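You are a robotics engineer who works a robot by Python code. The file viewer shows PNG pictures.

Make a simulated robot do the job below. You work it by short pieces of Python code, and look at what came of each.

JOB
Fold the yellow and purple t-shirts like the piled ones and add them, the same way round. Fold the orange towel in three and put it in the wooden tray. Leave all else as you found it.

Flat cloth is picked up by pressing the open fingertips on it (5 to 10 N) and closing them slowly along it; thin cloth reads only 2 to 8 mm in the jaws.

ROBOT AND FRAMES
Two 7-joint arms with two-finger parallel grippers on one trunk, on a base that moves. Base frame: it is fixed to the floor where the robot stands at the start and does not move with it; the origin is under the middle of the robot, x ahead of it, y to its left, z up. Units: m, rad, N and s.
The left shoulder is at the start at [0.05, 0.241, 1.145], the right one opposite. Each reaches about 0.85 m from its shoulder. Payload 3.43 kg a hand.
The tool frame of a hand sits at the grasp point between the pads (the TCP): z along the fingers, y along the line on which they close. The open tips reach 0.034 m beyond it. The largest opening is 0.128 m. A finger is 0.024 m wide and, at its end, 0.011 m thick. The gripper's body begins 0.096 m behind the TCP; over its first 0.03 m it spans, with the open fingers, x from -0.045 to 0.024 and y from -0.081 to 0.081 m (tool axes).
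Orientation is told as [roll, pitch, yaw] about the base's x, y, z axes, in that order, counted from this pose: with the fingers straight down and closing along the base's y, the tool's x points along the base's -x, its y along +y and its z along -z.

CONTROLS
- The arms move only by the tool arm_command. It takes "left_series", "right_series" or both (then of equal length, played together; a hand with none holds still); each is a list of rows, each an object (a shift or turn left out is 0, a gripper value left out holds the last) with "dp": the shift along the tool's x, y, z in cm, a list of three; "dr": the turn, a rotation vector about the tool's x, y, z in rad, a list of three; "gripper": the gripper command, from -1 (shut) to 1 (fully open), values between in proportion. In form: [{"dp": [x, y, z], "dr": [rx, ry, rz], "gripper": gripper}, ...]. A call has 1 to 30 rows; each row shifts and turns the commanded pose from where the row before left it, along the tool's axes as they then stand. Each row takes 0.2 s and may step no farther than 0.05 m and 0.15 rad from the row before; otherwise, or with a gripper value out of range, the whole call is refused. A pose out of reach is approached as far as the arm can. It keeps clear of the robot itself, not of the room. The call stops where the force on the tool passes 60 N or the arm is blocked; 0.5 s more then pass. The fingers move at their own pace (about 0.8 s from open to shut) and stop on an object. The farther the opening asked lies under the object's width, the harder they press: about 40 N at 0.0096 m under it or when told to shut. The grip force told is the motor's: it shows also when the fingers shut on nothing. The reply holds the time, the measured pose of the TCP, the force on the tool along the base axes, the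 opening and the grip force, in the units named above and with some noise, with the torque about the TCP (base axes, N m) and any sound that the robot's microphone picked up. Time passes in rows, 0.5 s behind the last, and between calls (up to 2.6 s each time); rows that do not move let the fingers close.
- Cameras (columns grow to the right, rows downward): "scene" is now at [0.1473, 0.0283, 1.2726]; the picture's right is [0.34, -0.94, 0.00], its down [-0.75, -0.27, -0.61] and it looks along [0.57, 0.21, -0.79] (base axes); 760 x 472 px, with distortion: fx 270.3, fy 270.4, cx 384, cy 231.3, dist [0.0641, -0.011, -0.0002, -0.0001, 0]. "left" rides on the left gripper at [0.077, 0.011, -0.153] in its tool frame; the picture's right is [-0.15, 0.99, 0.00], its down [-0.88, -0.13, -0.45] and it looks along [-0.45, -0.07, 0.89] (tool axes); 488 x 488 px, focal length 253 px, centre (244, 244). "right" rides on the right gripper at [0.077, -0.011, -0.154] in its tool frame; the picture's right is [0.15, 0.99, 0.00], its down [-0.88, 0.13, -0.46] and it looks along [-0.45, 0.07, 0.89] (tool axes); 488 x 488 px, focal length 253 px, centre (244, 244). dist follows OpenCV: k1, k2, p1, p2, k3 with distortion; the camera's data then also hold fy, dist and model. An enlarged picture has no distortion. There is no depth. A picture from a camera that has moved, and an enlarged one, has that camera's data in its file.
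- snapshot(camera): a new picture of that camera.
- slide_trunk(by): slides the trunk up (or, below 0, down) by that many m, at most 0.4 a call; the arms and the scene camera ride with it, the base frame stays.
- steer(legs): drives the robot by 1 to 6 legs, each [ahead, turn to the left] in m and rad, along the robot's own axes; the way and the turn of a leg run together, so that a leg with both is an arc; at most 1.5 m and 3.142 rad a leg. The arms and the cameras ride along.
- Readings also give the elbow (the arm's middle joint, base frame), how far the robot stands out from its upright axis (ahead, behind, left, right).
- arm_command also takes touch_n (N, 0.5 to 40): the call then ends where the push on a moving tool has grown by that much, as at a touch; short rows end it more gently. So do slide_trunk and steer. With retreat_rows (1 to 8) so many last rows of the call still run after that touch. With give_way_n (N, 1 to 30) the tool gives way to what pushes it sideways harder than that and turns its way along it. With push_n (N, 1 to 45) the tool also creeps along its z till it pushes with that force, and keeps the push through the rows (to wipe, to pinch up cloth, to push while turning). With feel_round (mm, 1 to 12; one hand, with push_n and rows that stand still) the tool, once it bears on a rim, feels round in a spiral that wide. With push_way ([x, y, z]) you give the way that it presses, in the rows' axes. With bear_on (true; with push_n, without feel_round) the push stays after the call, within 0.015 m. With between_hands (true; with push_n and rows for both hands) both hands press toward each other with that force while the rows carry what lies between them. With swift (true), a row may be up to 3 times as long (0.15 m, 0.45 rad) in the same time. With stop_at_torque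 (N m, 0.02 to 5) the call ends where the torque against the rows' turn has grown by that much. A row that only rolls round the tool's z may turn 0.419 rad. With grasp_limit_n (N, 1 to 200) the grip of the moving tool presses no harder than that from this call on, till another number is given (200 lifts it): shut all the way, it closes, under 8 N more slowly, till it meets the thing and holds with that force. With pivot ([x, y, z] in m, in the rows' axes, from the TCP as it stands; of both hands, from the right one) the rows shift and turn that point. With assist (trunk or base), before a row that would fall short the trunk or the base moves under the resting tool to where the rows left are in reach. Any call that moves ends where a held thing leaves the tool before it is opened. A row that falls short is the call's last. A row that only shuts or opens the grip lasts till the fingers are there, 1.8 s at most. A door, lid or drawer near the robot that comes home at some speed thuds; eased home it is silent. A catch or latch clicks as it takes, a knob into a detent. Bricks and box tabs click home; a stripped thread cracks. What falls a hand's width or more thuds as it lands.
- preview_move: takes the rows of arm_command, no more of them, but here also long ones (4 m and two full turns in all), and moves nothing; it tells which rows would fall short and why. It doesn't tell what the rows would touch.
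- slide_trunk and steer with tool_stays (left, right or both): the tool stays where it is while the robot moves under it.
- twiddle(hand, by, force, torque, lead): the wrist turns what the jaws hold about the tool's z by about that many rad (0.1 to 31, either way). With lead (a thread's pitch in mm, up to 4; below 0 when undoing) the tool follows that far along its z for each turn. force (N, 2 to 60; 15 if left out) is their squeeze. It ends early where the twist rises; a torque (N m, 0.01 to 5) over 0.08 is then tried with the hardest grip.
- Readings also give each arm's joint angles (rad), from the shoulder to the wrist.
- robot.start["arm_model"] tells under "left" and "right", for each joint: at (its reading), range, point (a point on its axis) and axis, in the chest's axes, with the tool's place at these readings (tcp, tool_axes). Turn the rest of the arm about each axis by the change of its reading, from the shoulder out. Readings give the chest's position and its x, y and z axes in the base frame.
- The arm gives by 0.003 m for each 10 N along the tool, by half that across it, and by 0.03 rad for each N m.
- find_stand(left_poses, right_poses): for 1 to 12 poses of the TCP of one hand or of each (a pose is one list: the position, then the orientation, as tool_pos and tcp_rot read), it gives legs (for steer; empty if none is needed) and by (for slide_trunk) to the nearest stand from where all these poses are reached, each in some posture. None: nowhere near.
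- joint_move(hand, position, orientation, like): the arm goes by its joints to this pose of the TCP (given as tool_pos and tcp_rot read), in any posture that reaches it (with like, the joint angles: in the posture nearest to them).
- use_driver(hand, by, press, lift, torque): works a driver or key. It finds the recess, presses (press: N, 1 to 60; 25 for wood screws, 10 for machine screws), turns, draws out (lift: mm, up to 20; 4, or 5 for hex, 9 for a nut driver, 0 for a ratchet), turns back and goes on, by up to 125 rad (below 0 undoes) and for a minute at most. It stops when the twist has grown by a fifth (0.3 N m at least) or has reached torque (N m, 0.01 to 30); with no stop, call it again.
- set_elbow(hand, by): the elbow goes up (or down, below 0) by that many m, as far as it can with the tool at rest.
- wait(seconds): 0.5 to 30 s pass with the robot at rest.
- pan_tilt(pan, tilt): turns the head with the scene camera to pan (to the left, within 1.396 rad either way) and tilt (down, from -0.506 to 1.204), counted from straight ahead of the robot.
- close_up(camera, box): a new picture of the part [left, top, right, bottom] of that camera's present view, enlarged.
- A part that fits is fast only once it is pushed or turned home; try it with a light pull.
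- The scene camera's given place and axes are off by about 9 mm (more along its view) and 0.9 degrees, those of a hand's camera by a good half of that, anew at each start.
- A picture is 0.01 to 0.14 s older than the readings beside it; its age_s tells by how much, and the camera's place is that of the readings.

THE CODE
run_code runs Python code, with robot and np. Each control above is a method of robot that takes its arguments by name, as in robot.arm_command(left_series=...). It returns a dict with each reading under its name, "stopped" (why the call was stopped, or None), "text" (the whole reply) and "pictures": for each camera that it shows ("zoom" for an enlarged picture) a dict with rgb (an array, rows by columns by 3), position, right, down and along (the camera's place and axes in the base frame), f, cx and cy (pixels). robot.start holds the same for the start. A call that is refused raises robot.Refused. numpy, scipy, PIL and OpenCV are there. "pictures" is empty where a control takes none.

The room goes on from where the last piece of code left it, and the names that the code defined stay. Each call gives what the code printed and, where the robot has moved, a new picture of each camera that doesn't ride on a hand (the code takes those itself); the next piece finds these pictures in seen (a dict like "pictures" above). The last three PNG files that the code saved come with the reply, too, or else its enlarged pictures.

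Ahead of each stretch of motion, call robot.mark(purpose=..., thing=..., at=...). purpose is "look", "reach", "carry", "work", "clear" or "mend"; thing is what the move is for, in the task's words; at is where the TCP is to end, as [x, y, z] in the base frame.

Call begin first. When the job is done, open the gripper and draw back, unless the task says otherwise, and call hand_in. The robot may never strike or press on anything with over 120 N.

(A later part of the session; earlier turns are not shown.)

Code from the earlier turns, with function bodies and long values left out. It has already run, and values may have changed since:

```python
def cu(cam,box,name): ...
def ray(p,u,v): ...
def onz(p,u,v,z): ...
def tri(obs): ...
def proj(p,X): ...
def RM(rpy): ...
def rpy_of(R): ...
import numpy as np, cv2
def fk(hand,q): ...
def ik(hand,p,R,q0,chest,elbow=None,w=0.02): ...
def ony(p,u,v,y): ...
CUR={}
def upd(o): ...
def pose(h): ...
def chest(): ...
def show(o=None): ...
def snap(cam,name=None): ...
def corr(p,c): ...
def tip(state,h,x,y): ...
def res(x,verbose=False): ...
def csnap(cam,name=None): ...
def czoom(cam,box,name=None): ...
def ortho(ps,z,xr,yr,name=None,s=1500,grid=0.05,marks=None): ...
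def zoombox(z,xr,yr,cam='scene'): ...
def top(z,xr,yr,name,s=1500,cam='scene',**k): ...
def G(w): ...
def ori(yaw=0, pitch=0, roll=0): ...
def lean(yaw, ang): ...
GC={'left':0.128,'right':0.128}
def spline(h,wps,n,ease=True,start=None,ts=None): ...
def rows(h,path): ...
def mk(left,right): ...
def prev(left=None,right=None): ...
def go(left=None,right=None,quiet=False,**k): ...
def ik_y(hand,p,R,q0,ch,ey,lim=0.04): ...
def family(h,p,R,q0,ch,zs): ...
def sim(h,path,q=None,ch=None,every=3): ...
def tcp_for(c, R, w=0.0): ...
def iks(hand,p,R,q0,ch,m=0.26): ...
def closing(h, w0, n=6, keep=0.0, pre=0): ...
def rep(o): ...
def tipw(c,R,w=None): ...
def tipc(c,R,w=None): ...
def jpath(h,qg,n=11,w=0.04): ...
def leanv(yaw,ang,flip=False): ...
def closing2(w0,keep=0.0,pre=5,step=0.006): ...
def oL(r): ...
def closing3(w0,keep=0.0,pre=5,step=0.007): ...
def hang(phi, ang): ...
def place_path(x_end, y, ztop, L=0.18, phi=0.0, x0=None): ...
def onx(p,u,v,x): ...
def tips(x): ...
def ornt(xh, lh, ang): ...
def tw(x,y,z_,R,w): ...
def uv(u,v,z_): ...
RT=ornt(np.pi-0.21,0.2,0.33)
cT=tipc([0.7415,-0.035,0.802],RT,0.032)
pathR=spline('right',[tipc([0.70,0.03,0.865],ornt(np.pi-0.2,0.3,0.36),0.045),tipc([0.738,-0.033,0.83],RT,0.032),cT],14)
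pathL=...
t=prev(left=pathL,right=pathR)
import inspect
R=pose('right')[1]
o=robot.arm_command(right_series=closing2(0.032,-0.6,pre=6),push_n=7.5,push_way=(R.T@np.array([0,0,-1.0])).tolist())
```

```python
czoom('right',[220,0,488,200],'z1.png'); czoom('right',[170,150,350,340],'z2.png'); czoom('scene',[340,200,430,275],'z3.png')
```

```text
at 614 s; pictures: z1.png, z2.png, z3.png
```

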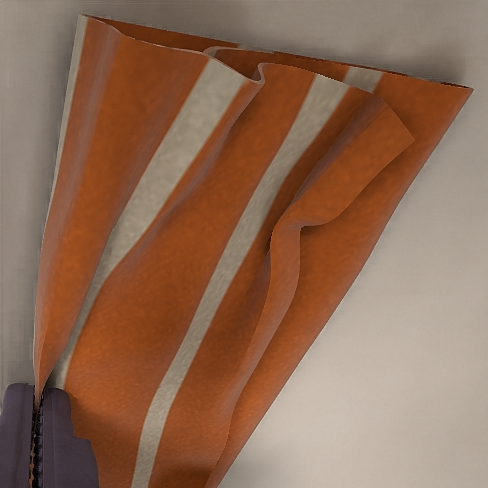

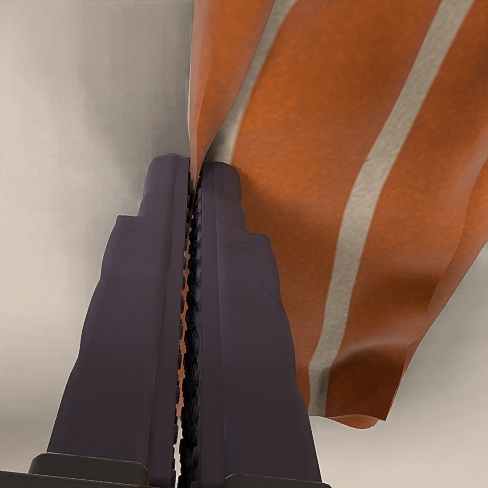

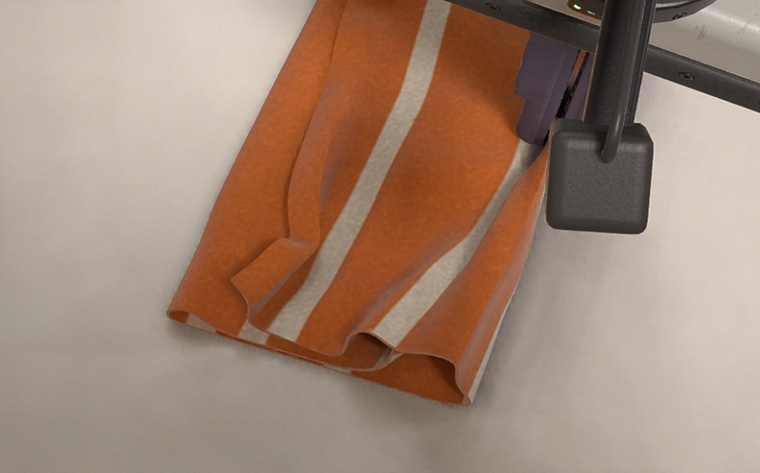

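```python
p,R=pose('right'); t0=p+R[:,2]*0.034; print(t0)
def RR(head,roll,fwd):
    # packet axis heading 'head', fingers rolled toward +y by roll, leaning forward by fwd
    v=np.array([np.tan(fwd),np.tan(roll)]); ang=np.arctan(np.linalg.norm(v)); lh=head+np.arctan2(v[1],v[0])
    return ornt(np.pi+head,lh,ang)
R1=RR(-0.15,0.30,0.30)
w=[tipc([0.752,-0.043,0.835],R1,0.0)]
path=spline('right',w,6)
t=prev(right=path); print(t)
robot.mark(purpose='carry',thing='orange towel',at=[0.855,-0.348,0.83])
if 'every row' in t:
    o=go(right=path,quiet=True)
csnap('right','r.png'); czoom('scene',[330,170,470,285],'z.png')
```

```text
[ 0.74  -0.041  0.786]
right_series 6 max step 1.02 0.036
every row is in reach
every row is in reach
at 616 s; pictures: scene, r.png, z.png
```

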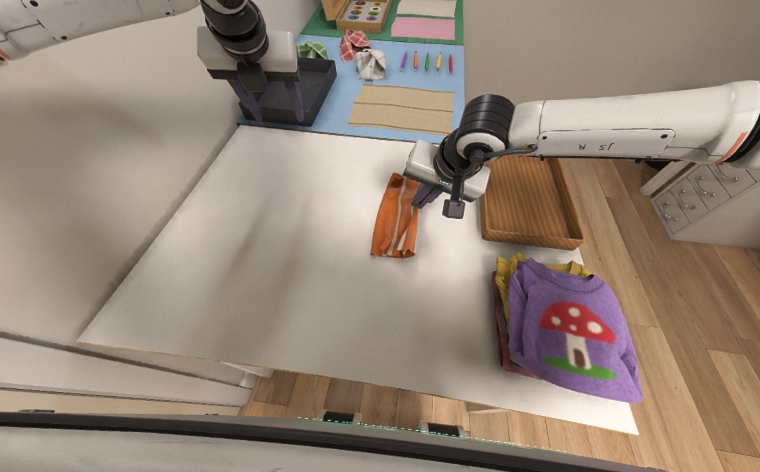

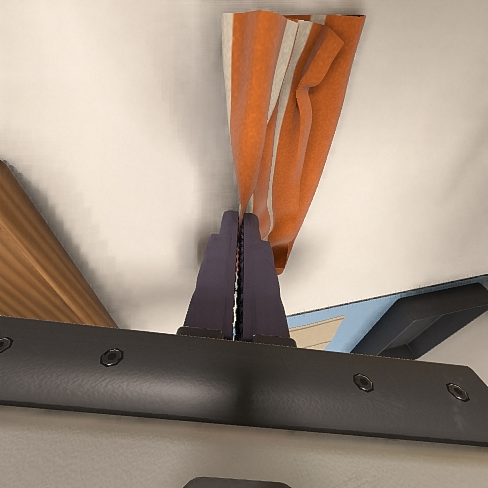

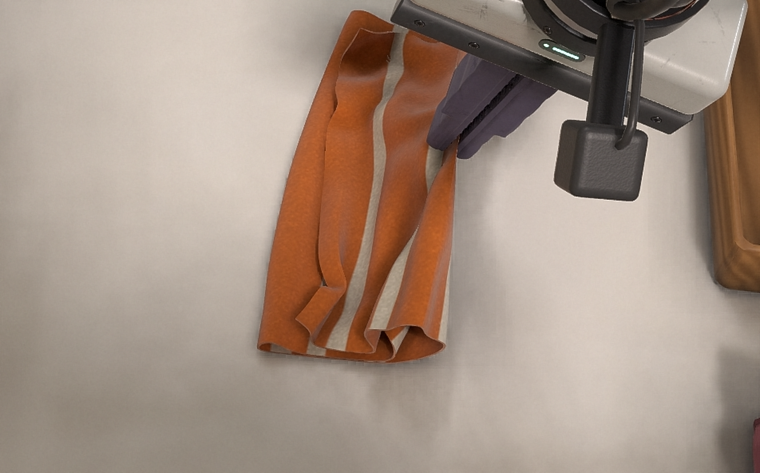

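```python
czoom('scene',[360,220,430,268],'z.png'); czoom('right',[205,0,385,130],'z1.png')
top(0.79,(0.58,1.03),(-0.42,0.14),'t.png')
```

```text
at 616 s; pictures: z.png, z1.png, t.png
```

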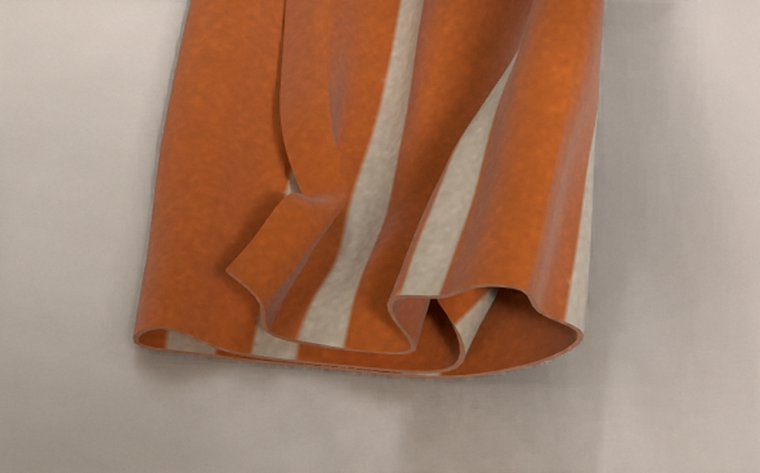

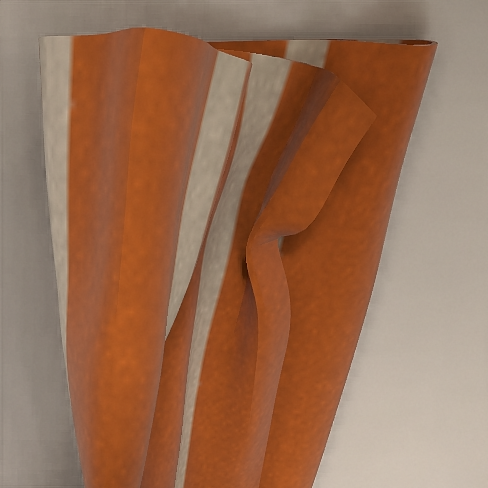

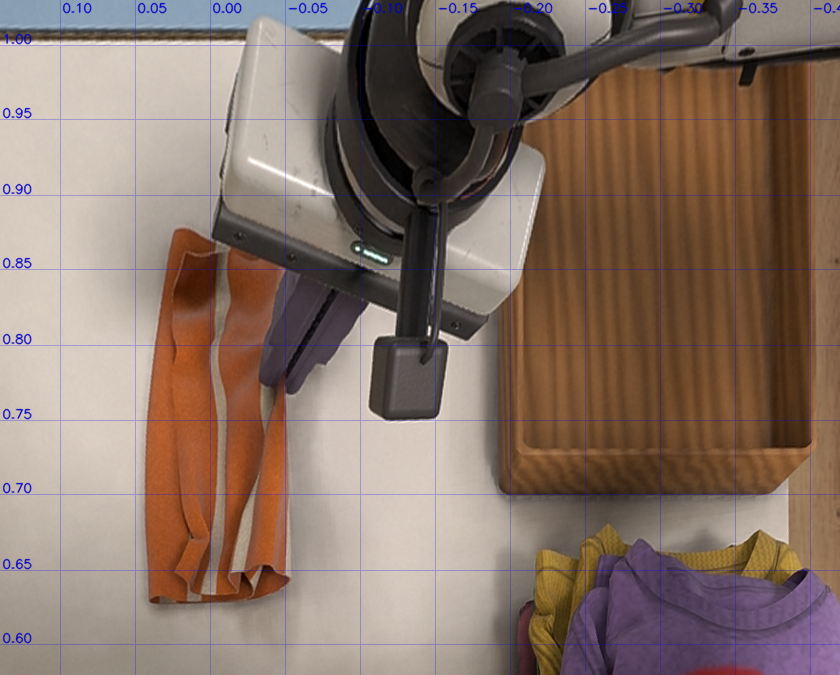

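```python
w=[tipc([0.795,-0.065,0.890],RR(-0.12,0.45,0.28),0.0),
   tipc([0.850,-0.140,0.930],RR(-0.07,0.55,0.25),0.0),
   tipc([0.866,-0.235,0.935],RR(-0.05,0.58,0.24),0.0)]
path=spline('right',w,16)
t=prev(right=path)
if 'every row' in t:
    o=go(right=path,quiet=True)
print(pose('right'))
csnap('right','r.png'); czoom('scene',[430,130,610,275],'z.png'); csnap('left','l.png')
```

```text
right_series 16 max step 2.35 0.04
every row is in reach
(array([ 0.858, -0.253,  0.963]), array([[-0.973, -0.015,  0.23 ],
       [ 0.109,  0.847,  0.521],
       [-0.203,  0.532, -0.822]]))
at 621 s; pictures: scene, r.png, z.png, l.png
```

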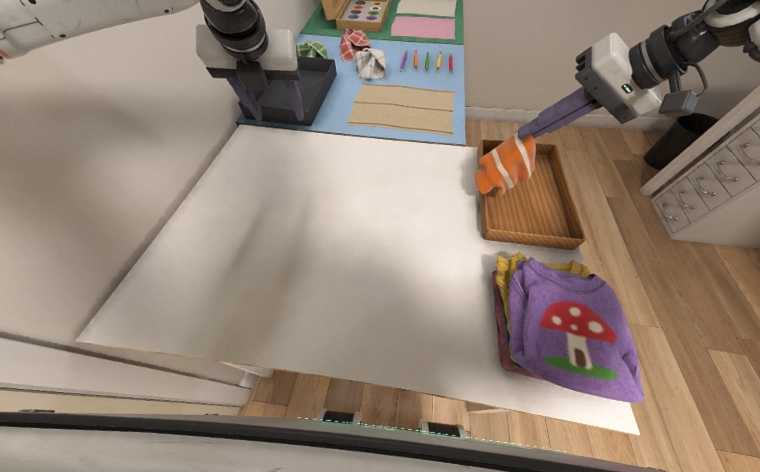

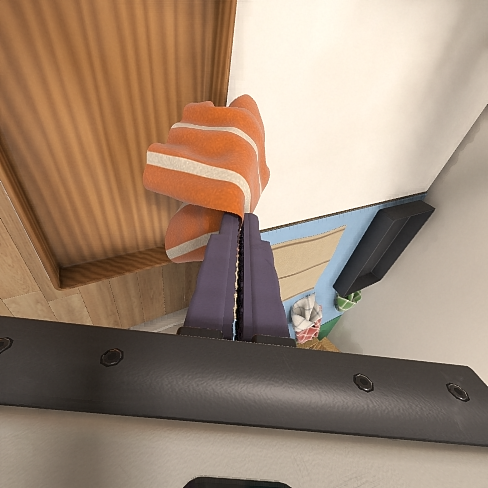

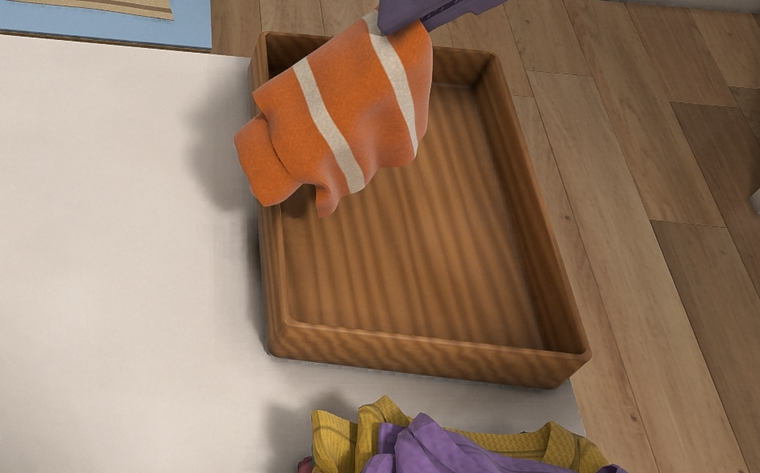

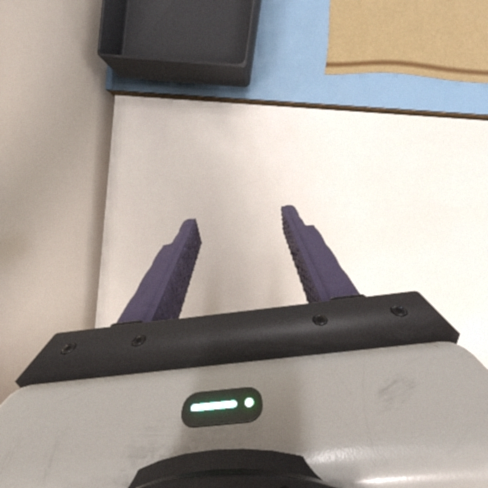

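```python
czoom('right',[120,80,310,270],'z1.png'); czoom('scene',[455,120,575,205],'z.png')
print(CUR['right_grip_width'] if 'right_grip_width' in CUR else CUR.keys())
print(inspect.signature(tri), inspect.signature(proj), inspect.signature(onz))
```

```text
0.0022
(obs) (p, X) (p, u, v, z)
at 621 s; pictures: z1.png, z.png
```

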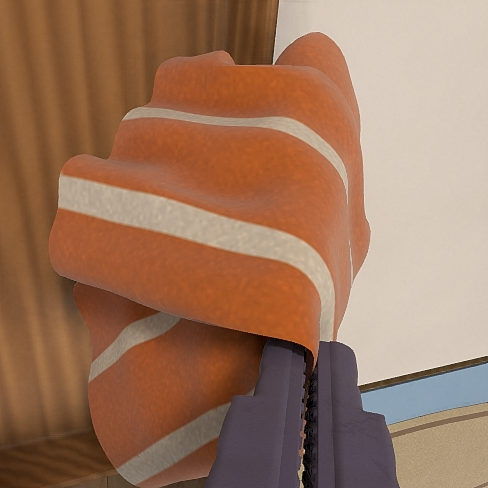

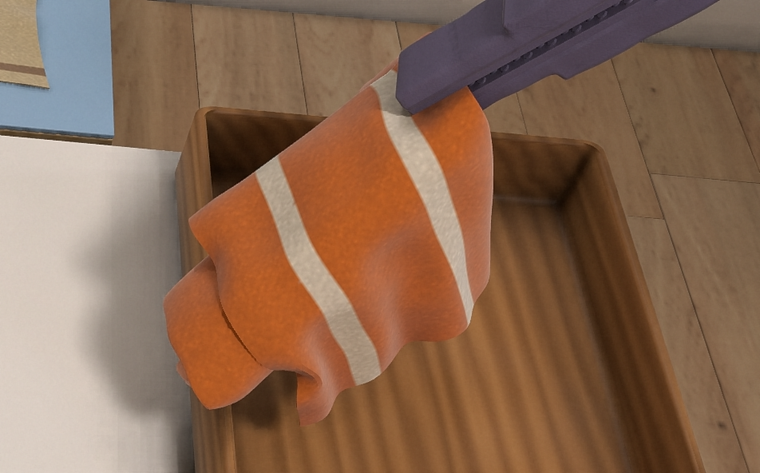

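```python
a=czoom('right',[120,80,310,270],'z1.png'); b=czoom('scene',[455,120,575,205],'z.png')
print(type(a))
pts={'stripe1 end':((60,192),(470,318)),'stripe2 end':((124,118),(365,383)),'flap corner':((228,52),(310,425)),'base low corner':((315,35),(212,408)),
     'stripe2 ridge':((352,265),(268,168)),'flap ridge':((370,235),(190,218))}
for k,(u,v) in pts.items():
    print(k,tri([(a,*u),(b,*v)]))
p,R=pose('right'); print(p+0.034*R[:,2])
```

```text
<class 'dict'>
stripe1 end (array([ 0.84 , -0.283,  0.852]), [np.float64(0.002332463613018468), np.float64(0.002332463613018736)])
stripe2 end (array([ 0.828, -0.252,  0.821]), [np.float64(0.001870941965237706), np.float64(0.001870941965237618)])
flap corner (array([ 0.799, -0.222,  0.83 ]), [np.float64(0.007188285739447935), np.float64(0.007188285739447968)])
base low corner (array([ 0.796, -0.186,  0.831]), [np.float64(0.002277744354270007), np.float64(0.0022777443542701024)])
stripe2 ridge (array([ 0.857, -0.193,  0.895]), [np.float64(0.002638873705778746), np.float64(0.0026388737057786355)])
flap ridge (array([ 0.858, -0.17 ,  0.87 ]), [np.float64(0.00017837016162921724), np.float64(0.00017837016162913617)])
[ 0.866 -0.235  0.935]
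at 621 s; pictures: z1.png, z.png
```

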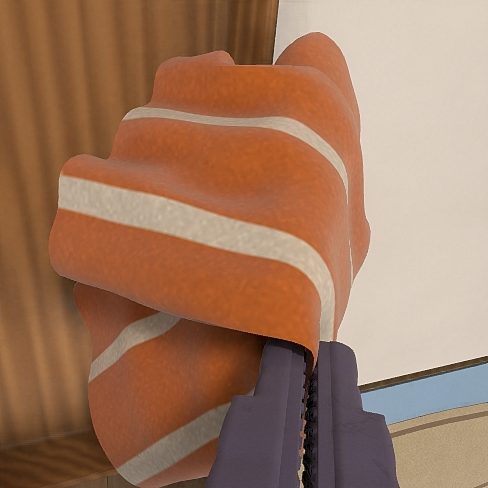

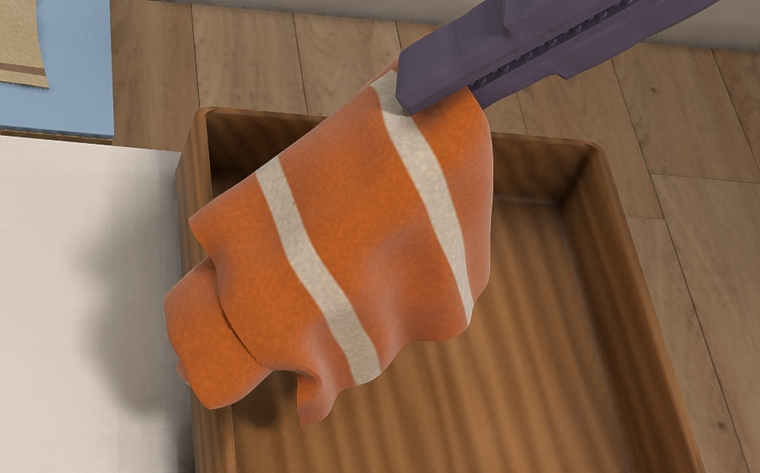

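```python
import time
import scipy.sparse as sp, scipy.linalg as sla
class Sheet:
    def __init__(s,L=0.245,W=0.10,nx=21,ny=10,lb=0.035,mu=0.7,dt=0.004):
        s.nx,s.ny,s.mu,s.dt=nx,ny,mu,dt; hx=L/(nx-1); hy=W/(ny-1); s.hx,s.hy=hx,hy
        U,V=np.meshgrid(np.linspace(-L/2,L/2,nx),np.linspace(0,W,ny),indexing='ij'); s.uv=np.c_[U.ravel(),V.ravel()]
        I=np.arange(nx*ny).reshape(nx,ny); s.I=I; n=nx*ny
        E=np.r_[np.c_[I[:-1].ravel(),I[1:].ravel()],np.c_[I[:,:-1].ravel(),I[:,1:].ravel()],np.c_[I[:-1,:-1].ravel(),I[1:,1:].ravel()],np.c_[I[1:,:-1].ravel(),I[:-1,1:].ravel()]]
        s.l0=np.linalg.norm(s.uv[E[:,0]]-s.uv[E[:,1]],axis=1)
        D=np.zeros((len(E),n)); D[np.arange(len(E)),E[:,0]]=1; D[np.arange(len(E)),E[:,1]]=-1; s.D=sp.csr_matrix(D)
        s.ks=np.where(np.arange(len(E))<(nx-1)*ny+nx*(ny-1),3e5,6e4)
        rows=[]
        for i in range(nx):
            for j in range(ny):
                if 0<i<nx-1: r=np.zeros(n); r[[I[i-1,j],I[i,j],I[i+1,j]]]=np.array([1,-2,1])/hx**2; rows.append(r)
                if 0<j<ny-1: r=np.zeros(n); r[[I[i,j-1],I[i,j],I[i,j+1]]]=np.array([1,-2,1])/hy**2; rows.append(r)
                if i<nx-1 and j<ny-1: r=np.zeros(n); r[[I[i,j],I[i+1,j],I[i,j+1],I[i+1,j+1]]]=np.array([1,-1,-1,1])*1.414/(hx*hy); rows.append(r)
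        B=np.array(rows); s.K=D.T@(s.ks[:,None]*D)+9.81*lb**3*B.T@B
        s.pin=I[nx//2-1:nx//2+2,:2].ravel()
        A=np.eye(n)/dt**2+s.K; s.Af=np.linalg.inv(A); A[s.pin,s.pin]+=1e7; s.Ai=np.linalg.inv(A)
        s.v=np.zeros((n,3)); s.f=np.zeros((n,3))
    def pinpos(s,c,R):
        uv=s.uv[s.pin]; return c+(-R[:,0])*uv[:,:1]+R[:,2]*(uv[:,1:]-s.hy)
    def init(s,c,R):
        s.x=c+(-R[:,0])*s.uv[:,:1]+R[:,2]*(s.uv[:,1:]-s.hy)
    def step(s,c,R,floor,damp=6.0):
        dt=s.dt; x0=s.x; y=x0+dt*s.v*(1-damp*dt)+dt*dt*np.array([0,0,-9.81]); x=y.copy()
        pp=None if c is None else s.pinpos(c,R)
        for it in range(6):
            d=s.D@x; d*= (s.l0*s.ks/np.linalg.norm(d,axis=1))[:,None]
            b=y/dt**2+s.D.T@d+s.f
            if pp is not None: b[s.pin]+=1e7*pp; x=s.Ai@b
            else: x=s.Af@b
            if floor is not None:
                pen=floor(x)-x[:,2]
                fn=np.maximum(s.f[:,2]+np.minimum(pen,0.003)/dt**2,0)
                ft=s.f[:,:2]-(x-x0)[:,:2]/dt**2; m=np.linalg.norm(ft,axis=1)+1e-12
                ft*=np.minimum(1,s.mu*fn/m)[:,None]; s.f=np.c_[ft,fn]
        s.v=(x-x0)/dt; s.x=x
c0=np.array([0.866,-0.235,0.935]); R0=pose('right')[1]
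t=time.time()
for lb in (0.018,0.024,0.03,0.038):
    S=Sheet(lb=lb); S.init(c0,R0)
    for k in range(700): S.step(c0,R0,None)
    I=S.I
    print(lb,'near hinge',S.x[I[0,0]]-c0,'near trail',S.x[I[0,-1]]-c0,'ridge',S.x[I[10,-1]]-c0,'far hinge',S.x[I[-1,0]]-c0,'far trail',S.x[I[-1,-1]]-c0,abs(S.v).max())
print(time.time()-t)
```

```text
0.018 near hinge [ 0.004 -0.069 -0.084] near trail [-0.029 -0.001 -0.148] ridge [ 0.02   0.054 -0.071] far hinge [-0.049 -0.032 -0.081] far trail [ 0.026 -0.017 -0.143] 0.00012104949978497537
0.024 near hinge [-0.023 -0.074 -0.082] near trail [-0.029  0.001 -0.148] ridge [ 0.02   0.058 -0.068] far hinge [-0.03  -0.062 -0.078] far trail [ 0.029 -0.014 -0.143] 0.0002270735371678878
0.03 near hinge [-0.04  -0.072 -0.08 ] near trail [-0.036  0.003 -0.147] ridge [ 0.019  0.059 -0.067] far hinge [-0.009 -0.075 -0.074] far trail [ 0.038 -0.016 -0.14 ] 0.0003274392658125791
0.038 near hinge [-0.061 -0.066 -0.074] near trail [-0.05   0.005 -0.144] ridge [ 0.018  0.058 -0.068] far hinge [ 0.022 -0.085 -0.065] far trail [ 0.056 -0.021 -0.135] 7.298059269411628e-05
1.1561286449432373
at 621 s; pictures: none, as the robot has not moved
```

```python
from scipy.spatial.transform import Rotation as Rot2, Slerp
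from scipy.interpolate import PchipInterpolator
for lb in (0.044,0.05,0.056):
    S=Sheet(lb=lb); S.init(c0,R0)
    for k in range(700): S.step(c0,R0,None)
    I=S.I
    print(lb,'near hinge',S.x[I[0,0]]-c0,'near trail',S.x[I[0,-1]]-c0,'ridge',S.x[I[10,-1]]-c0,'far hinge',S.x[I[-1,0]]-c0,'far trail',S.x[I[-1,-1]]-c0)
def run(wps,T,lb,mu,floor,rel=True):
    S=Sheet(lb=lb,mu=mu); S.init(c0,R0)
    for k in range(400): S.step(c0,R0,None)
    P=np.array([c0]+[w[0] for w in wps]); Rs=Rot2.from_matrix(np.array([Rot2.from_matrix(R0).as_matrix()]+[w[1] for w in wps]))
    tt=np.r_[0,T]; f=PchipInterpolator(tt,P); sl=Slerp(tt,Rs)
    ts=np.arange(0,tt[-1],S.dt); Ps=f(ts); Ms=sl(ts).as_matrix()
    for c,Rm in zip(Ps,Ms): S.step(c,Rm,floor)
    if rel:
        for k in range(200): S.step(None,None,floor)
    return S
flat=lambda x: np.full(len(x),0.789)
def rep(S):
    I=S.I; x=S.x
    return 'hinge span %.3f trail span %.3f top %.3f y %.3f..%.3f x %.3f..%.3f'%(x[I[-1,0],0]-x[I[0,0],0],x[I[-1,-1],0]-x[I[0,-1],0],x[:,2].max(),x[:,1].min(),x[:,1].max(),x[:,0].min(),x[:,0].max())
strat={
 'tray drag roll.5':([([0.866,-0.255,0.925],RR(0,0.55,0.22)),([0.866,-0.30,0.86],RR(0,0.5,0.22)),([0.866,-0.345,0.802],RR(0,0.45,0.22))],[0.6,2.1,3.6]),
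 'tray drag unroll':([([0.866,-0.24,0.945],RR(0,0.0,0.1)),([0.866,-0.285,0.865],RR(0,0.0,0.1)),([0.866,-0.345,0.802],RR(0,0.4,0.2))],[1.0,2.5,4.0]),
 'tray drag reverse':([([0.866,-0.225,0.945],RR(0,-0.4,0.1)),([0.866,-0.26,0.87],RR(0,-0.2,0.1)),([0.866,-0.345,0.802],RR(0,0.4,0.2))],[1.6,3.0,4.6]),
 'long drag':([([0.866,-0.10,0.94],RR(0,0.3,0.2)),([0.866,-0.22,0.87],RR(0,0.3,0.2)),([0.866,-0.345,0.802],RR(0,0.4,0.2))],[1.5,3.5,5.5]),
}
for k,(w,T) in strat.items():
    for lb in (0.028,0.036,0.044):
        for mu in (0.4,0.9):
            print(k,lb,mu,rep(run(w,T,lb,mu,flat)))
```

```text
0.044 near hinge [-0.077 -0.059 -0.067] near trail [-0.062  0.008 -0.14 ] ridge [ 0.017  0.056 -0.071] far hinge [ 0.046 -0.087 -0.054] far trail [ 0.073 -0.024 -0.127]
0.05 near hinge [-0.092 -0.051 -0.058] near trail [-0.074  0.012 -0.135] ridge [ 0.017  0.052 -0.074] far hinge [ 0.069 -0.084 -0.04 ] far trail [ 0.091 -0.025 -0.118]
0.056 near hinge [-0.105 -0.04  -0.048] near trail [-0.085  0.016 -0.129] ridge [ 0.017  0.046 -0.077] far hinge [ 0.089 -0.075 -0.024] far trail [ 0.107 -0.022 -0.107]
tray drag roll.5 0.028 0.4 hinge span 0.043 trail span 0.053 top 0.808 y -0.361..-0.233 x 0.797..0.941
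tray drag roll.5 0.028 0.9 hinge span 0.050 trail span 0.052 top 0.809 y -0.362..-0.231 x 0.787..0.947
tray drag roll.5 0.036 0.4 hinge span 0.242 trail span 0.242 top 0.789 y -0.374..-0.238 x 0.739..0.997
tray drag roll.5 0.036 0.9 hinge span 0.213 trail span 0.168 top 0.829 y -0.363..-0.234 x 0.741..0.954
tray drag roll.5 0.044 0.4 hinge span 0.242 trail span 0.242 top 0.789 y -0.374..-0.237 x 0.743..1.000
tray drag roll.5 0.044 0.9 hinge span 0.242 trail span 0.240 top 0.789 y -0.372..-0.232 x 0.743..1.001
tray drag unroll 0.028 0.4 hinge span 0.095 trail span 0.066 top 0.810 y -0.360..-0.242 x 0.782..0.947
tray drag unroll 0.028 0.9 hinge span 0.107 trail span 0.067 top 0.812 y -0.359..-0.241 x 0.779..0.945
tray drag unroll 0.036 0.4 hinge span 0.243 trail span 0.243 top 0.789 y -0.371..-0.242 x 0.742..0.997
tray drag unroll 0.036 0.9 hinge span 0.244 trail span 0.243 top 0.789 y -0.368..-0.242 x 0.741..0.996
tray drag unroll 0.044 0.4 hinge span 0.244 trail span 0.243 top 0.789 y -0.367..-0.244 x 0.743..0.996
tray drag unroll 0.044 0.9 hinge span 0.243 trail span 0.245 top 0.789 y -0.368..-0.246 x 0.743..0.996
tray drag reverse 0.028 0.4 hinge span 0.148 trail span 0.159 top 0.810 y -0.360..-0.239 x 0.745..0.949
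tray drag reverse 0.028 0.9 hinge span 0.162 trail span 0.158 top 0.809 y -0.351..-0.237 x 0.747..0.948
tray drag reverse 0.036 0.4 hinge span 0.244 trail span 0.243 top 0.789 y -0.369..-0.242 x 0.743..0.998
tray drag reverse 0.036 0.9 hinge span 0.245 trail span 0.243 top 0.789 y -0.364..-0.238 x 0.742..0.996
tray drag reverse 0.044 0.4 hinge span 0.244 trail span 0.243 top 0.789 y -0.368..-0.243 x 0.743..0.997
tray drag reverse 0.044 0.9 hinge span 0.245 trail span 0.243 top 0.789 y -0.360..-0.241 x 0.742..0.994
long drag 0.028 0.4 hinge span -0.090 trail span 0.052 top 0.831 y -0.354..-0.208 x 0.794..0.905
long drag 0.028 0.9 hinge span 0.036 trail span 0.053 top 0.809 y -0.353..-0.199 x 0.768..0.939
long drag 0.036 0.4 hinge span 0.129 trail span 0.202 top 0.832 y -0.353..-0.232 x 0.746..0.964
long drag 0.036 0.9 hinge span 0.139 trail span 0.209 top 0.834 y -0.350..-0.222 x 0.747..0.981
long drag 0.044 0.4 hinge span 0.243 trail span 0.242 top 0.789 y -0.371..-0.241 x 0.743..0.999
long drag 0.044 0.9 hinge span 0.245 trail span 0.242 top 0.789 y -0.365..-0.236 x 0.743..0.998
at 621 s; pictures: none, as the robot has not moved
```

```python
w=[tipc([0.866,-0.236,0.942],RR(-0.02,-0.22,0.15),0.0)]
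path=spline('right',w,12)
t=prev(right=path)
robot.mark(purpose='carry',thing='orange towel',at=[0.858,-0.352,0.833])
if 'every row' in t:
    o=go(right=path,quiet=True)
print(pose('right'))
csnap('right','r.png'); a=czoom('right',[110,40,370,300],'z1.png'); b=czoom('scene',[455,110,595,210],'z.png')
```

```text
right_series 12 max step 0.28 0.081
every row is in reach
(array([ 0.861, -0.228,  0.975]), array([[-0.99 ,  0.034,  0.14 ],
       [ 0.002,  0.975, -0.221],
       [-0.144, -0.219, -0.965]]))
at 625 s; pictures: scene, r.png, z1.png, z.png
```

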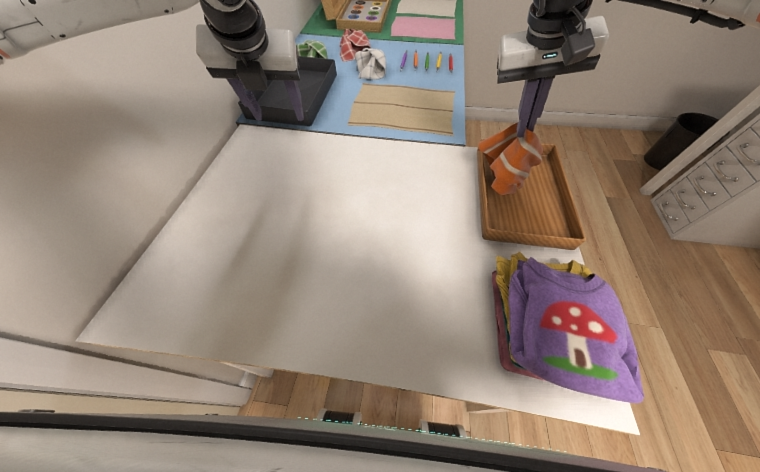

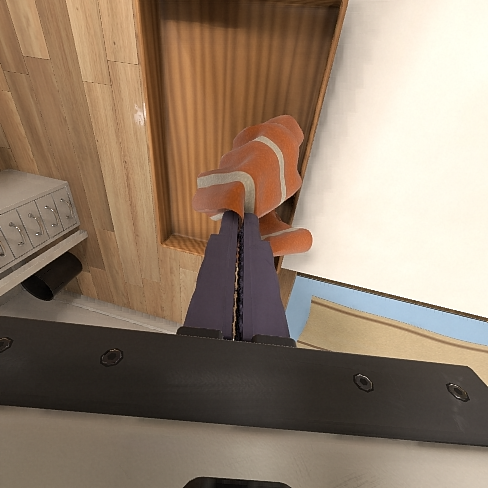

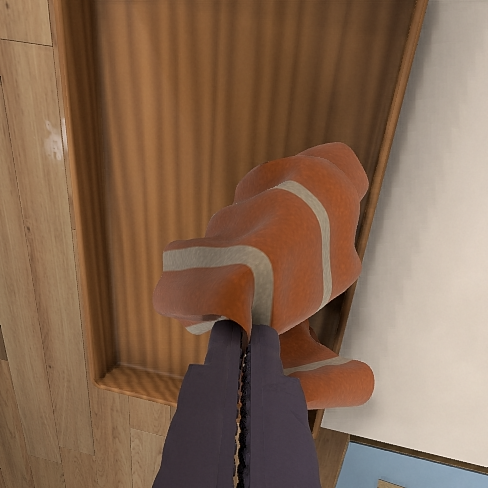

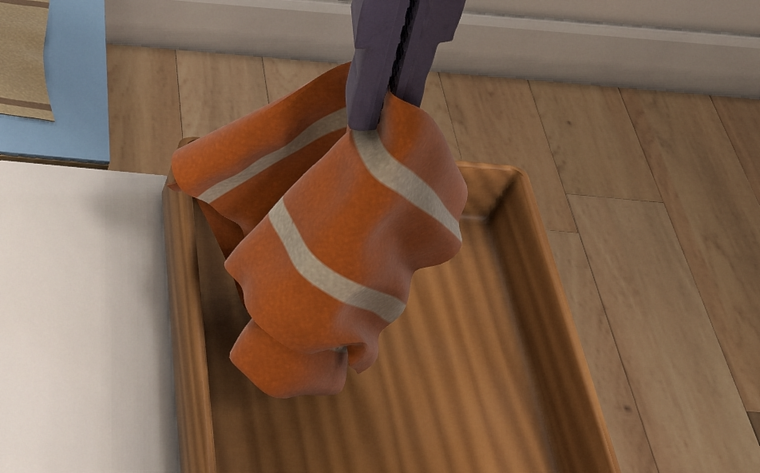

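```python
c1=pose('right')[0]+0.034*pose('right')[1][:,2]; R1=pose('right')[1]
pts={'near stripe1 end':((164,260),(458,235)),'near stripe2 end':((280,186),(400,312)),'near low corner':((342,145),(270,395)),
     'stripe2 ridge':((325,303),(277,210)),'far hinge corner':((372,385),(175,165)),'far stripe1 end':((340,360),(203,197))}
for k,(u,v) in pts.items():
    X,e=tri([(a,*u),(b,*v)]); print(k,X,X-c1,np.round(e[0],4))
a2=czoom('right',[170,100,330,270],'z1.png')
```

```text
near stripe1 end [ 0.86  -0.294  0.882] [-0.006 -0.058 -0.06 ] 0.0002
near stripe2 end [ 0.81  -0.25   0.882] [-0.056 -0.014 -0.06 ] 0.0118
near low corner [ 0.801 -0.221  0.829] [-0.065  0.015 -0.113] 0.0025
stripe2 ridge [ 0.862 -0.21   0.886] [-0.004  0.025 -0.056] 0.0023
far hinge corner [ 0.915 -0.173  0.865] [ 0.049  0.062 -0.077] 0.0017
far stripe1 end [ 0.915 -0.193  0.847] [ 0.049  0.043 -0.096] 0.0007
at 625 s; pictures: z1.png
```

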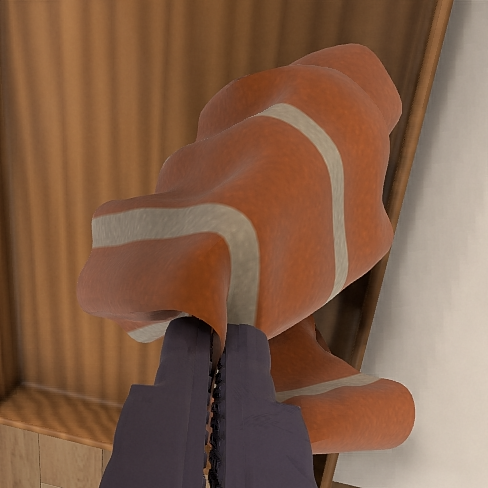

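```python
import os; print(os.cpu_count())
class Sheet2(Sheet):
    def __init__(s,p,mu=0.6,L=0.245,nx=21,ny=9,dt=0.005):
        W=p['W']; s.nx,s.ny,s.mu,s.dt=nx,ny,mu,dt; hx=L/(nx-1); hy=W/(ny-1); s.hx,s.hy=hx,hy
        U,V=np.meshgrid(np.linspace(-L/2,L/2,nx),np.linspace(0,W,ny),indexing='ij'); s.uv=np.c_[U.ravel(),V.ravel()]
        I=np.arange(nx*ny).reshape(nx,ny); s.I=I; n=nx*ny
        E=np.r_[np.c_[I[:-1].ravel(),I[1:].ravel()],np.c_[I[:,:-1].ravel(),I[:,1:].ravel()],np.c_[I[:-1,:-1].ravel(),I[1:,1:].ravel()],np.c_[I[1:,:-1].ravel(),I[:-1,1:].ravel()]]
        s.l0=np.linalg.norm(s.uv[E[:,0]]-s.uv[E[:,1]],axis=1)
        D=np.zeros((len(E),n)); D[np.arange(len(E)),E[:,0]]=1; D[np.arange(len(E)),E[:,1]]=-1; s.D=sp.csr_matrix(D); s.DT=sp.csr_matrix(D.T)
        s.ks=np.where(np.arange(len(E))<(nx-1)*ny+nx*(ny-1),2e5,p['sh'])
        rows=[]
        for i in range(nx):
            for j in range(ny):
                lu=p['l1'] if j>=ny-2 else p['l0']
                if 0<i<nx-1: r=np.zeros(n); r[[I[i-1,j],I[i,j],I[i+1,j]]]=np.array([1,-2,1])/hx**2*lu**1.5; rows.append(r)
                if 0<j<ny-1: r=np.zeros(n); r[[I[i,j-1],I[i,j],I[i,j+1]]]=np.array([1,-2,1])/hy**2*p['lv']**1.5; rows.append(r)
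                if i<nx-1 and j<ny-1: r=np.zeros(n); r[[I[i,j],I[i+1,j],I[i,j+1],I[i+1,j+1]]]=np.array([1,-1,-1,1])*1.414/(hx*hy)*p['lt']**1.5; rows.append(r)
        B=np.array(rows); s.K=D.T@(s.ks[:,None]*D)+9.81*B.T@B
        s.pin=I[nx//2-1:nx//2+2,:2].ravel()
        A=np.eye(n)/dt**2+s.K; s.Af=np.linalg.inv(A); A[s.pin,s.pin]+=1e7; s.Ai=np.linalg.inv(A)
        s.v=np.zeros((n,3)); s.f=np.zeros((n,3))
    def step(s,c,R,floor,damp=6.0):
        dt=s.dt; x0=s.x; y=x0+dt*s.v*(1-damp*dt); y[:,2]-=dt*dt*9.81; x=y; y2=y/dt**2
        if c is not None: y2[s.pin]+=1e7*s.pinpos(c,R); Ai=s.Ai
        else: Ai=s.Af
        kl=s.l0*s.ks
        for it in range(5):
            d=s.D@x; d*=(kl/np.sqrt((d*d).sum(1)))[:,None]
            x=Ai@(y2+s.DT@d+s.f)
            if floor is not None:
                pen=floor(x)-x[:,2]
                fn=np.maximum(s.f[:,2]+np.minimum(pen,0.003)/dt**2,0)
                ft=s.f[:,:2]-(x-x0)[:,:2]/dt**2; m=np.sqrt((ft*ft).sum(1))+1e-12
                s.f[:,:2]=ft*np.minimum(1,s.mu*fn/m)[:,None]; s.f[:,2]=fn
        s.v=(x-x0)/dt; s.x=x
def play(S,start,wps,T,floor):
    P=np.array([start[0]]+[w[0] for w in wps]); Rs=Rot2.from_matrix(np.array([start[1]]+[w[1] for w in wps]))
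    tt=np.r_[0,T]; ts=np.arange(0,tt[-1],S.dt); Ps=PchipInterpolator(tt,P)(ts); Ms=Slerp(tt,Rs)(ts).as_matrix()
    for c,Rm in zip(Ps,Ms): S.step(c,Rm,floor)
def fit1(p):
    S=Sheet2(p); S.init(c0,R0); I=S.I
    for k in range(260): S.step(c0,R0,None)
    eA=[S.x[I[0,1]]-c0-[-0.026,-0.048,-0.083],S.x[I[0,-1]]-c0-[-0.07,0.049,-0.104],S.x[I[10,-1]]-c0-[-0.008,0.065,-0.065]]
    play(S,(c0,R0),[(c1,R1),(c1,R1)],[1.0,2.2],None)
    eB=[S.x[I[0,1]]-c1-[-0.006,-0.058,-0.06],S.x[I[0,-1]]-c1-[-0.065,0.015,-0.113],S.x[I[-1,0]]-c1-[0.049,0.062,-0.077]]
    return np.linalg.norm(eA+eB,axis=1),S
rng=np.random.default_rng(0); res=[]; t=time.time()
while time.time()-t<40:
    p=dict(W=rng.uniform(0.085,0.105),sh=10**rng.uniform(3,5),l0=rng.uniform(0.015,0.04),l1=rng.uniform(0.025,0.07),lv=rng.uniform(0.012,0.04),lt=rng.uniform(0.012,0.04))
    e,S=fit1(p); res.append((np.sqrt((e**2).mean()),e,p))
res.sort(key=lambda r:r[0]); print(len(res))
for r in res[:8]: print(round(r[0],3),r[1],{k:round(v,3) for k,v in r[2].items()})
```

```text
2
259
0.048 [0.027 0.078 0.032 0.06  0.04  0.032] {'W': 0.105, 'sh': 83831.87, 'l0': 0.015, 'l1': 0.029, 'lv': 0.031, 'lt': 0.018}
0.055 [0.026 0.052 0.031 0.04  0.018 0.11 ] {'W': 0.09, 'sh': 76538.363, 'l0': 0.018, 'l1': 0.06, 'lv': 0.013, 'lt': 0.019}
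0.056 [0.028 0.062 0.032 0.049 0.037 0.098] {'W': 0.096, 'sh': 8486.934, 'l0': 0.021, 'l1': 0.059, 'lv': 0.015, 'lt': 0.019}
0.056 [0.037 0.066 0.031 0.053 0.041 0.089] {'W': 0.091, 'sh': 9269.388, 'l0': 0.018, 'l1': 0.051, 'lv': 0.015, 'lt': 0.016}
0.056 [0.031 0.059 0.033 0.046 0.032 0.102] {'W': 0.097, 'sh': 11980.819, 'l0': 0.015, 'l1': 0.06, 'lv': 0.023, 'lt': 0.015}
0.058 [0.023 0.052 0.036 0.047 0.034 0.11 ] {'W': 0.103, 'sh': 10505.41, 'l0': 0.024, 'l1': 0.07, 'lv': 0.021, 'lt': 0.017}
0.058 [0.02  0.049 0.032 0.045 0.031 0.115] {'W': 0.098, 'sh': 13688.892, 'l0': 0.031, 'l1': 0.065, 'lv': 0.017, 'lt': 0.016}
0.058 [0.019 0.047 0.031 0.04  0.019 0.121] {'W': 0.091, 'sh': 67501.015, 'l0': 0.02, 'l1': 0.065, 'lv': 0.016, 'lt': 0.02}
at 625 s; pictures: none, as the robot has not moved
```

```python
import cv2
from PIL import Image
def draw(S,pic,size=None):
    img=np.ascontiguousarray(pic['rgb'].copy()); img[:]=(img*0.35+150).astype(np.uint8)
    I=S.I; P=np.array([proj(pic,x) for x in S.x])[:,:2]; qs=[]
    for i in range(S.nx-1):
        for j in range(S.ny-1):
            q=[I[i,j],I[i+1,j],I[i+1,j+1],I[i,j+1]]; X=S.x[q]; c=X.mean(0); n=np.cross(X[2]-X[0],X[3]-X[1]); n/=np.linalg.norm(n)
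            d=np.array(pic['position'])-c; qs.append((np.linalg.norm(d),q,n@d/np.linalg.norm(d),j))
    for _,q,s_,j in sorted(qs,key=lambda z:-z[0]):
        col=np.array((230,110,30) if s_>0 else (60,90,220))*(0.45+0.55*abs(s_))
        if j in (1,5) and s_>0: col=np.array((230,230,210))*(0.45+0.55*abs(s_))
        cv2.fillPoly(img,[P[q].astype(np.int32)],tuple(int(v) for v in col)); cv2.polylines(img,[P[q].astype(np.int32)],True,(0,0,0),1)
    return img
def fit2(p):
    e,S=fit1(p); return np.sqrt((e[[0,3,5]]**2).sum()+0.3*(e[[1,4]]**2).sum()),e,S
res2=[]; t=time.time()
while time.time()-t<40:
    p=dict(W=rng.uniform(0.085,0.105),sh=10**rng.uniform(4,5),l0=rng.uniform(0.012,0.028),l1=rng.uniform(0.018,0.045),lv=rng.uniform(0.015,0.045),lt=rng.uniform(0.008,0.026))
    sc,e,S=fit2(p); res2.append((sc,e,p,S))
res2.sort(key=lambda r:r[0])
for r in res2[:8]: print(round(r[0],3),r[1],{k:round(v,3) for k,v in r[2].items()})
ims=[np.hstack([b['rgb'][:,100:560],a['rgb'][:472]])]+[np.hstack([draw(r[3],b)[:,100:560],draw(r[3],a)[:472]]) for r in res2[:3]]
Image.fromarray(np.vstack([np.hstack(ims[:2]),np.hstack(ims[2:4])])).save('cmp.png')
```

```text
0.071 [0.038 0.072 0.035 0.038 0.035 0.017] {'W': 0.104, 'sh': 78490.712, 'l0': 0.013, 'l1': 0.03, 'lv': 0.021, 'lt': 0.013}
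0.072 [0.034 0.078 0.034 0.039 0.041 0.011] {'W': 0.102, 'sh': 51746.217, 'l0': 0.014, 'l1': 0.021, 'lv': 0.02, 'lt': 0.015}
0.072 [0.037 0.074 0.034 0.034 0.036 0.025] {'W': 0.097, 'sh': 48446.246, 'l0': 0.017, 'l1': 0.021, 'lv': 0.02, 'lt': 0.011}
0.073 [0.036 0.073 0.034 0.039 0.041 0.02 ] {'W': 0.101, 'sh': 35710.871, 'l0': 0.013, 'l1': 0.028, 'lv': 0.023, 'lt': 0.012}
0.078 [0.026 0.074 0.031 0.048 0.034 0.034] {'W': 0.089, 'sh': 88052.027, 'l0': 0.018, 'l1': 0.021, 'lv': 0.031, 'lt': 0.012}
0.079 [0.043 0.076 0.034 0.038 0.038 0.029] {'W': 0.1, 'sh': 36212.183, 'l0': 0.012, 'l1': 0.027, 'lv': 0.015, 'lt': 0.014}
0.081 [0.031 0.071 0.032 0.048 0.029 0.039] {'W': 0.085, 'sh': 92489.462, 'l0': 0.012, 'l1': 0.032, 'lv': 0.028, 'lt': 0.013}
0.084 [0.033 0.071 0.032 0.032 0.03  0.056] {'W': 0.098, 'sh': 67324.05, 'l0': 0.017, 'l1': 0.03, 'lv': 0.024, 'lt': 0.011}
Traceback (most recent call last):
  File "code238", line 23, in <module>
    ims=[np.hstack([b['rgb'][:,100:560],a['rgb'][:472]])]+[np.hstack([draw(r[3],b)[:,100:560],draw(r[3],a)[:472]]) for r in res2[:3]]
         ~~~~~~~~~^^^^^^^^^^^^^^^^^^^^^^^^^^^^^^^^^^^^^^
ValueError: all the input array dimensions except for the concatenation axis must match exactly, but along dimension 0, the array at index 0 has size 473 and the array at index 1 has size 472
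at 625 s; pictures: none, as the robot has not moved
```

```python
ims=[np.hstack([b['rgb'][:472,100:560],a['rgb'][:472]])]+[np.hstack([draw(r[3],b)[:472,100:560],draw(r[3],a)[:472]]) for r in (res2[0],res2[2],res2[4])]
Image.fromarray(np.vstack([np.hstack(ims[:2]),np.hstack(ims[2:4])])).save('cmp.png')
```

```text
at 625 s; pictures: cmp.png
```

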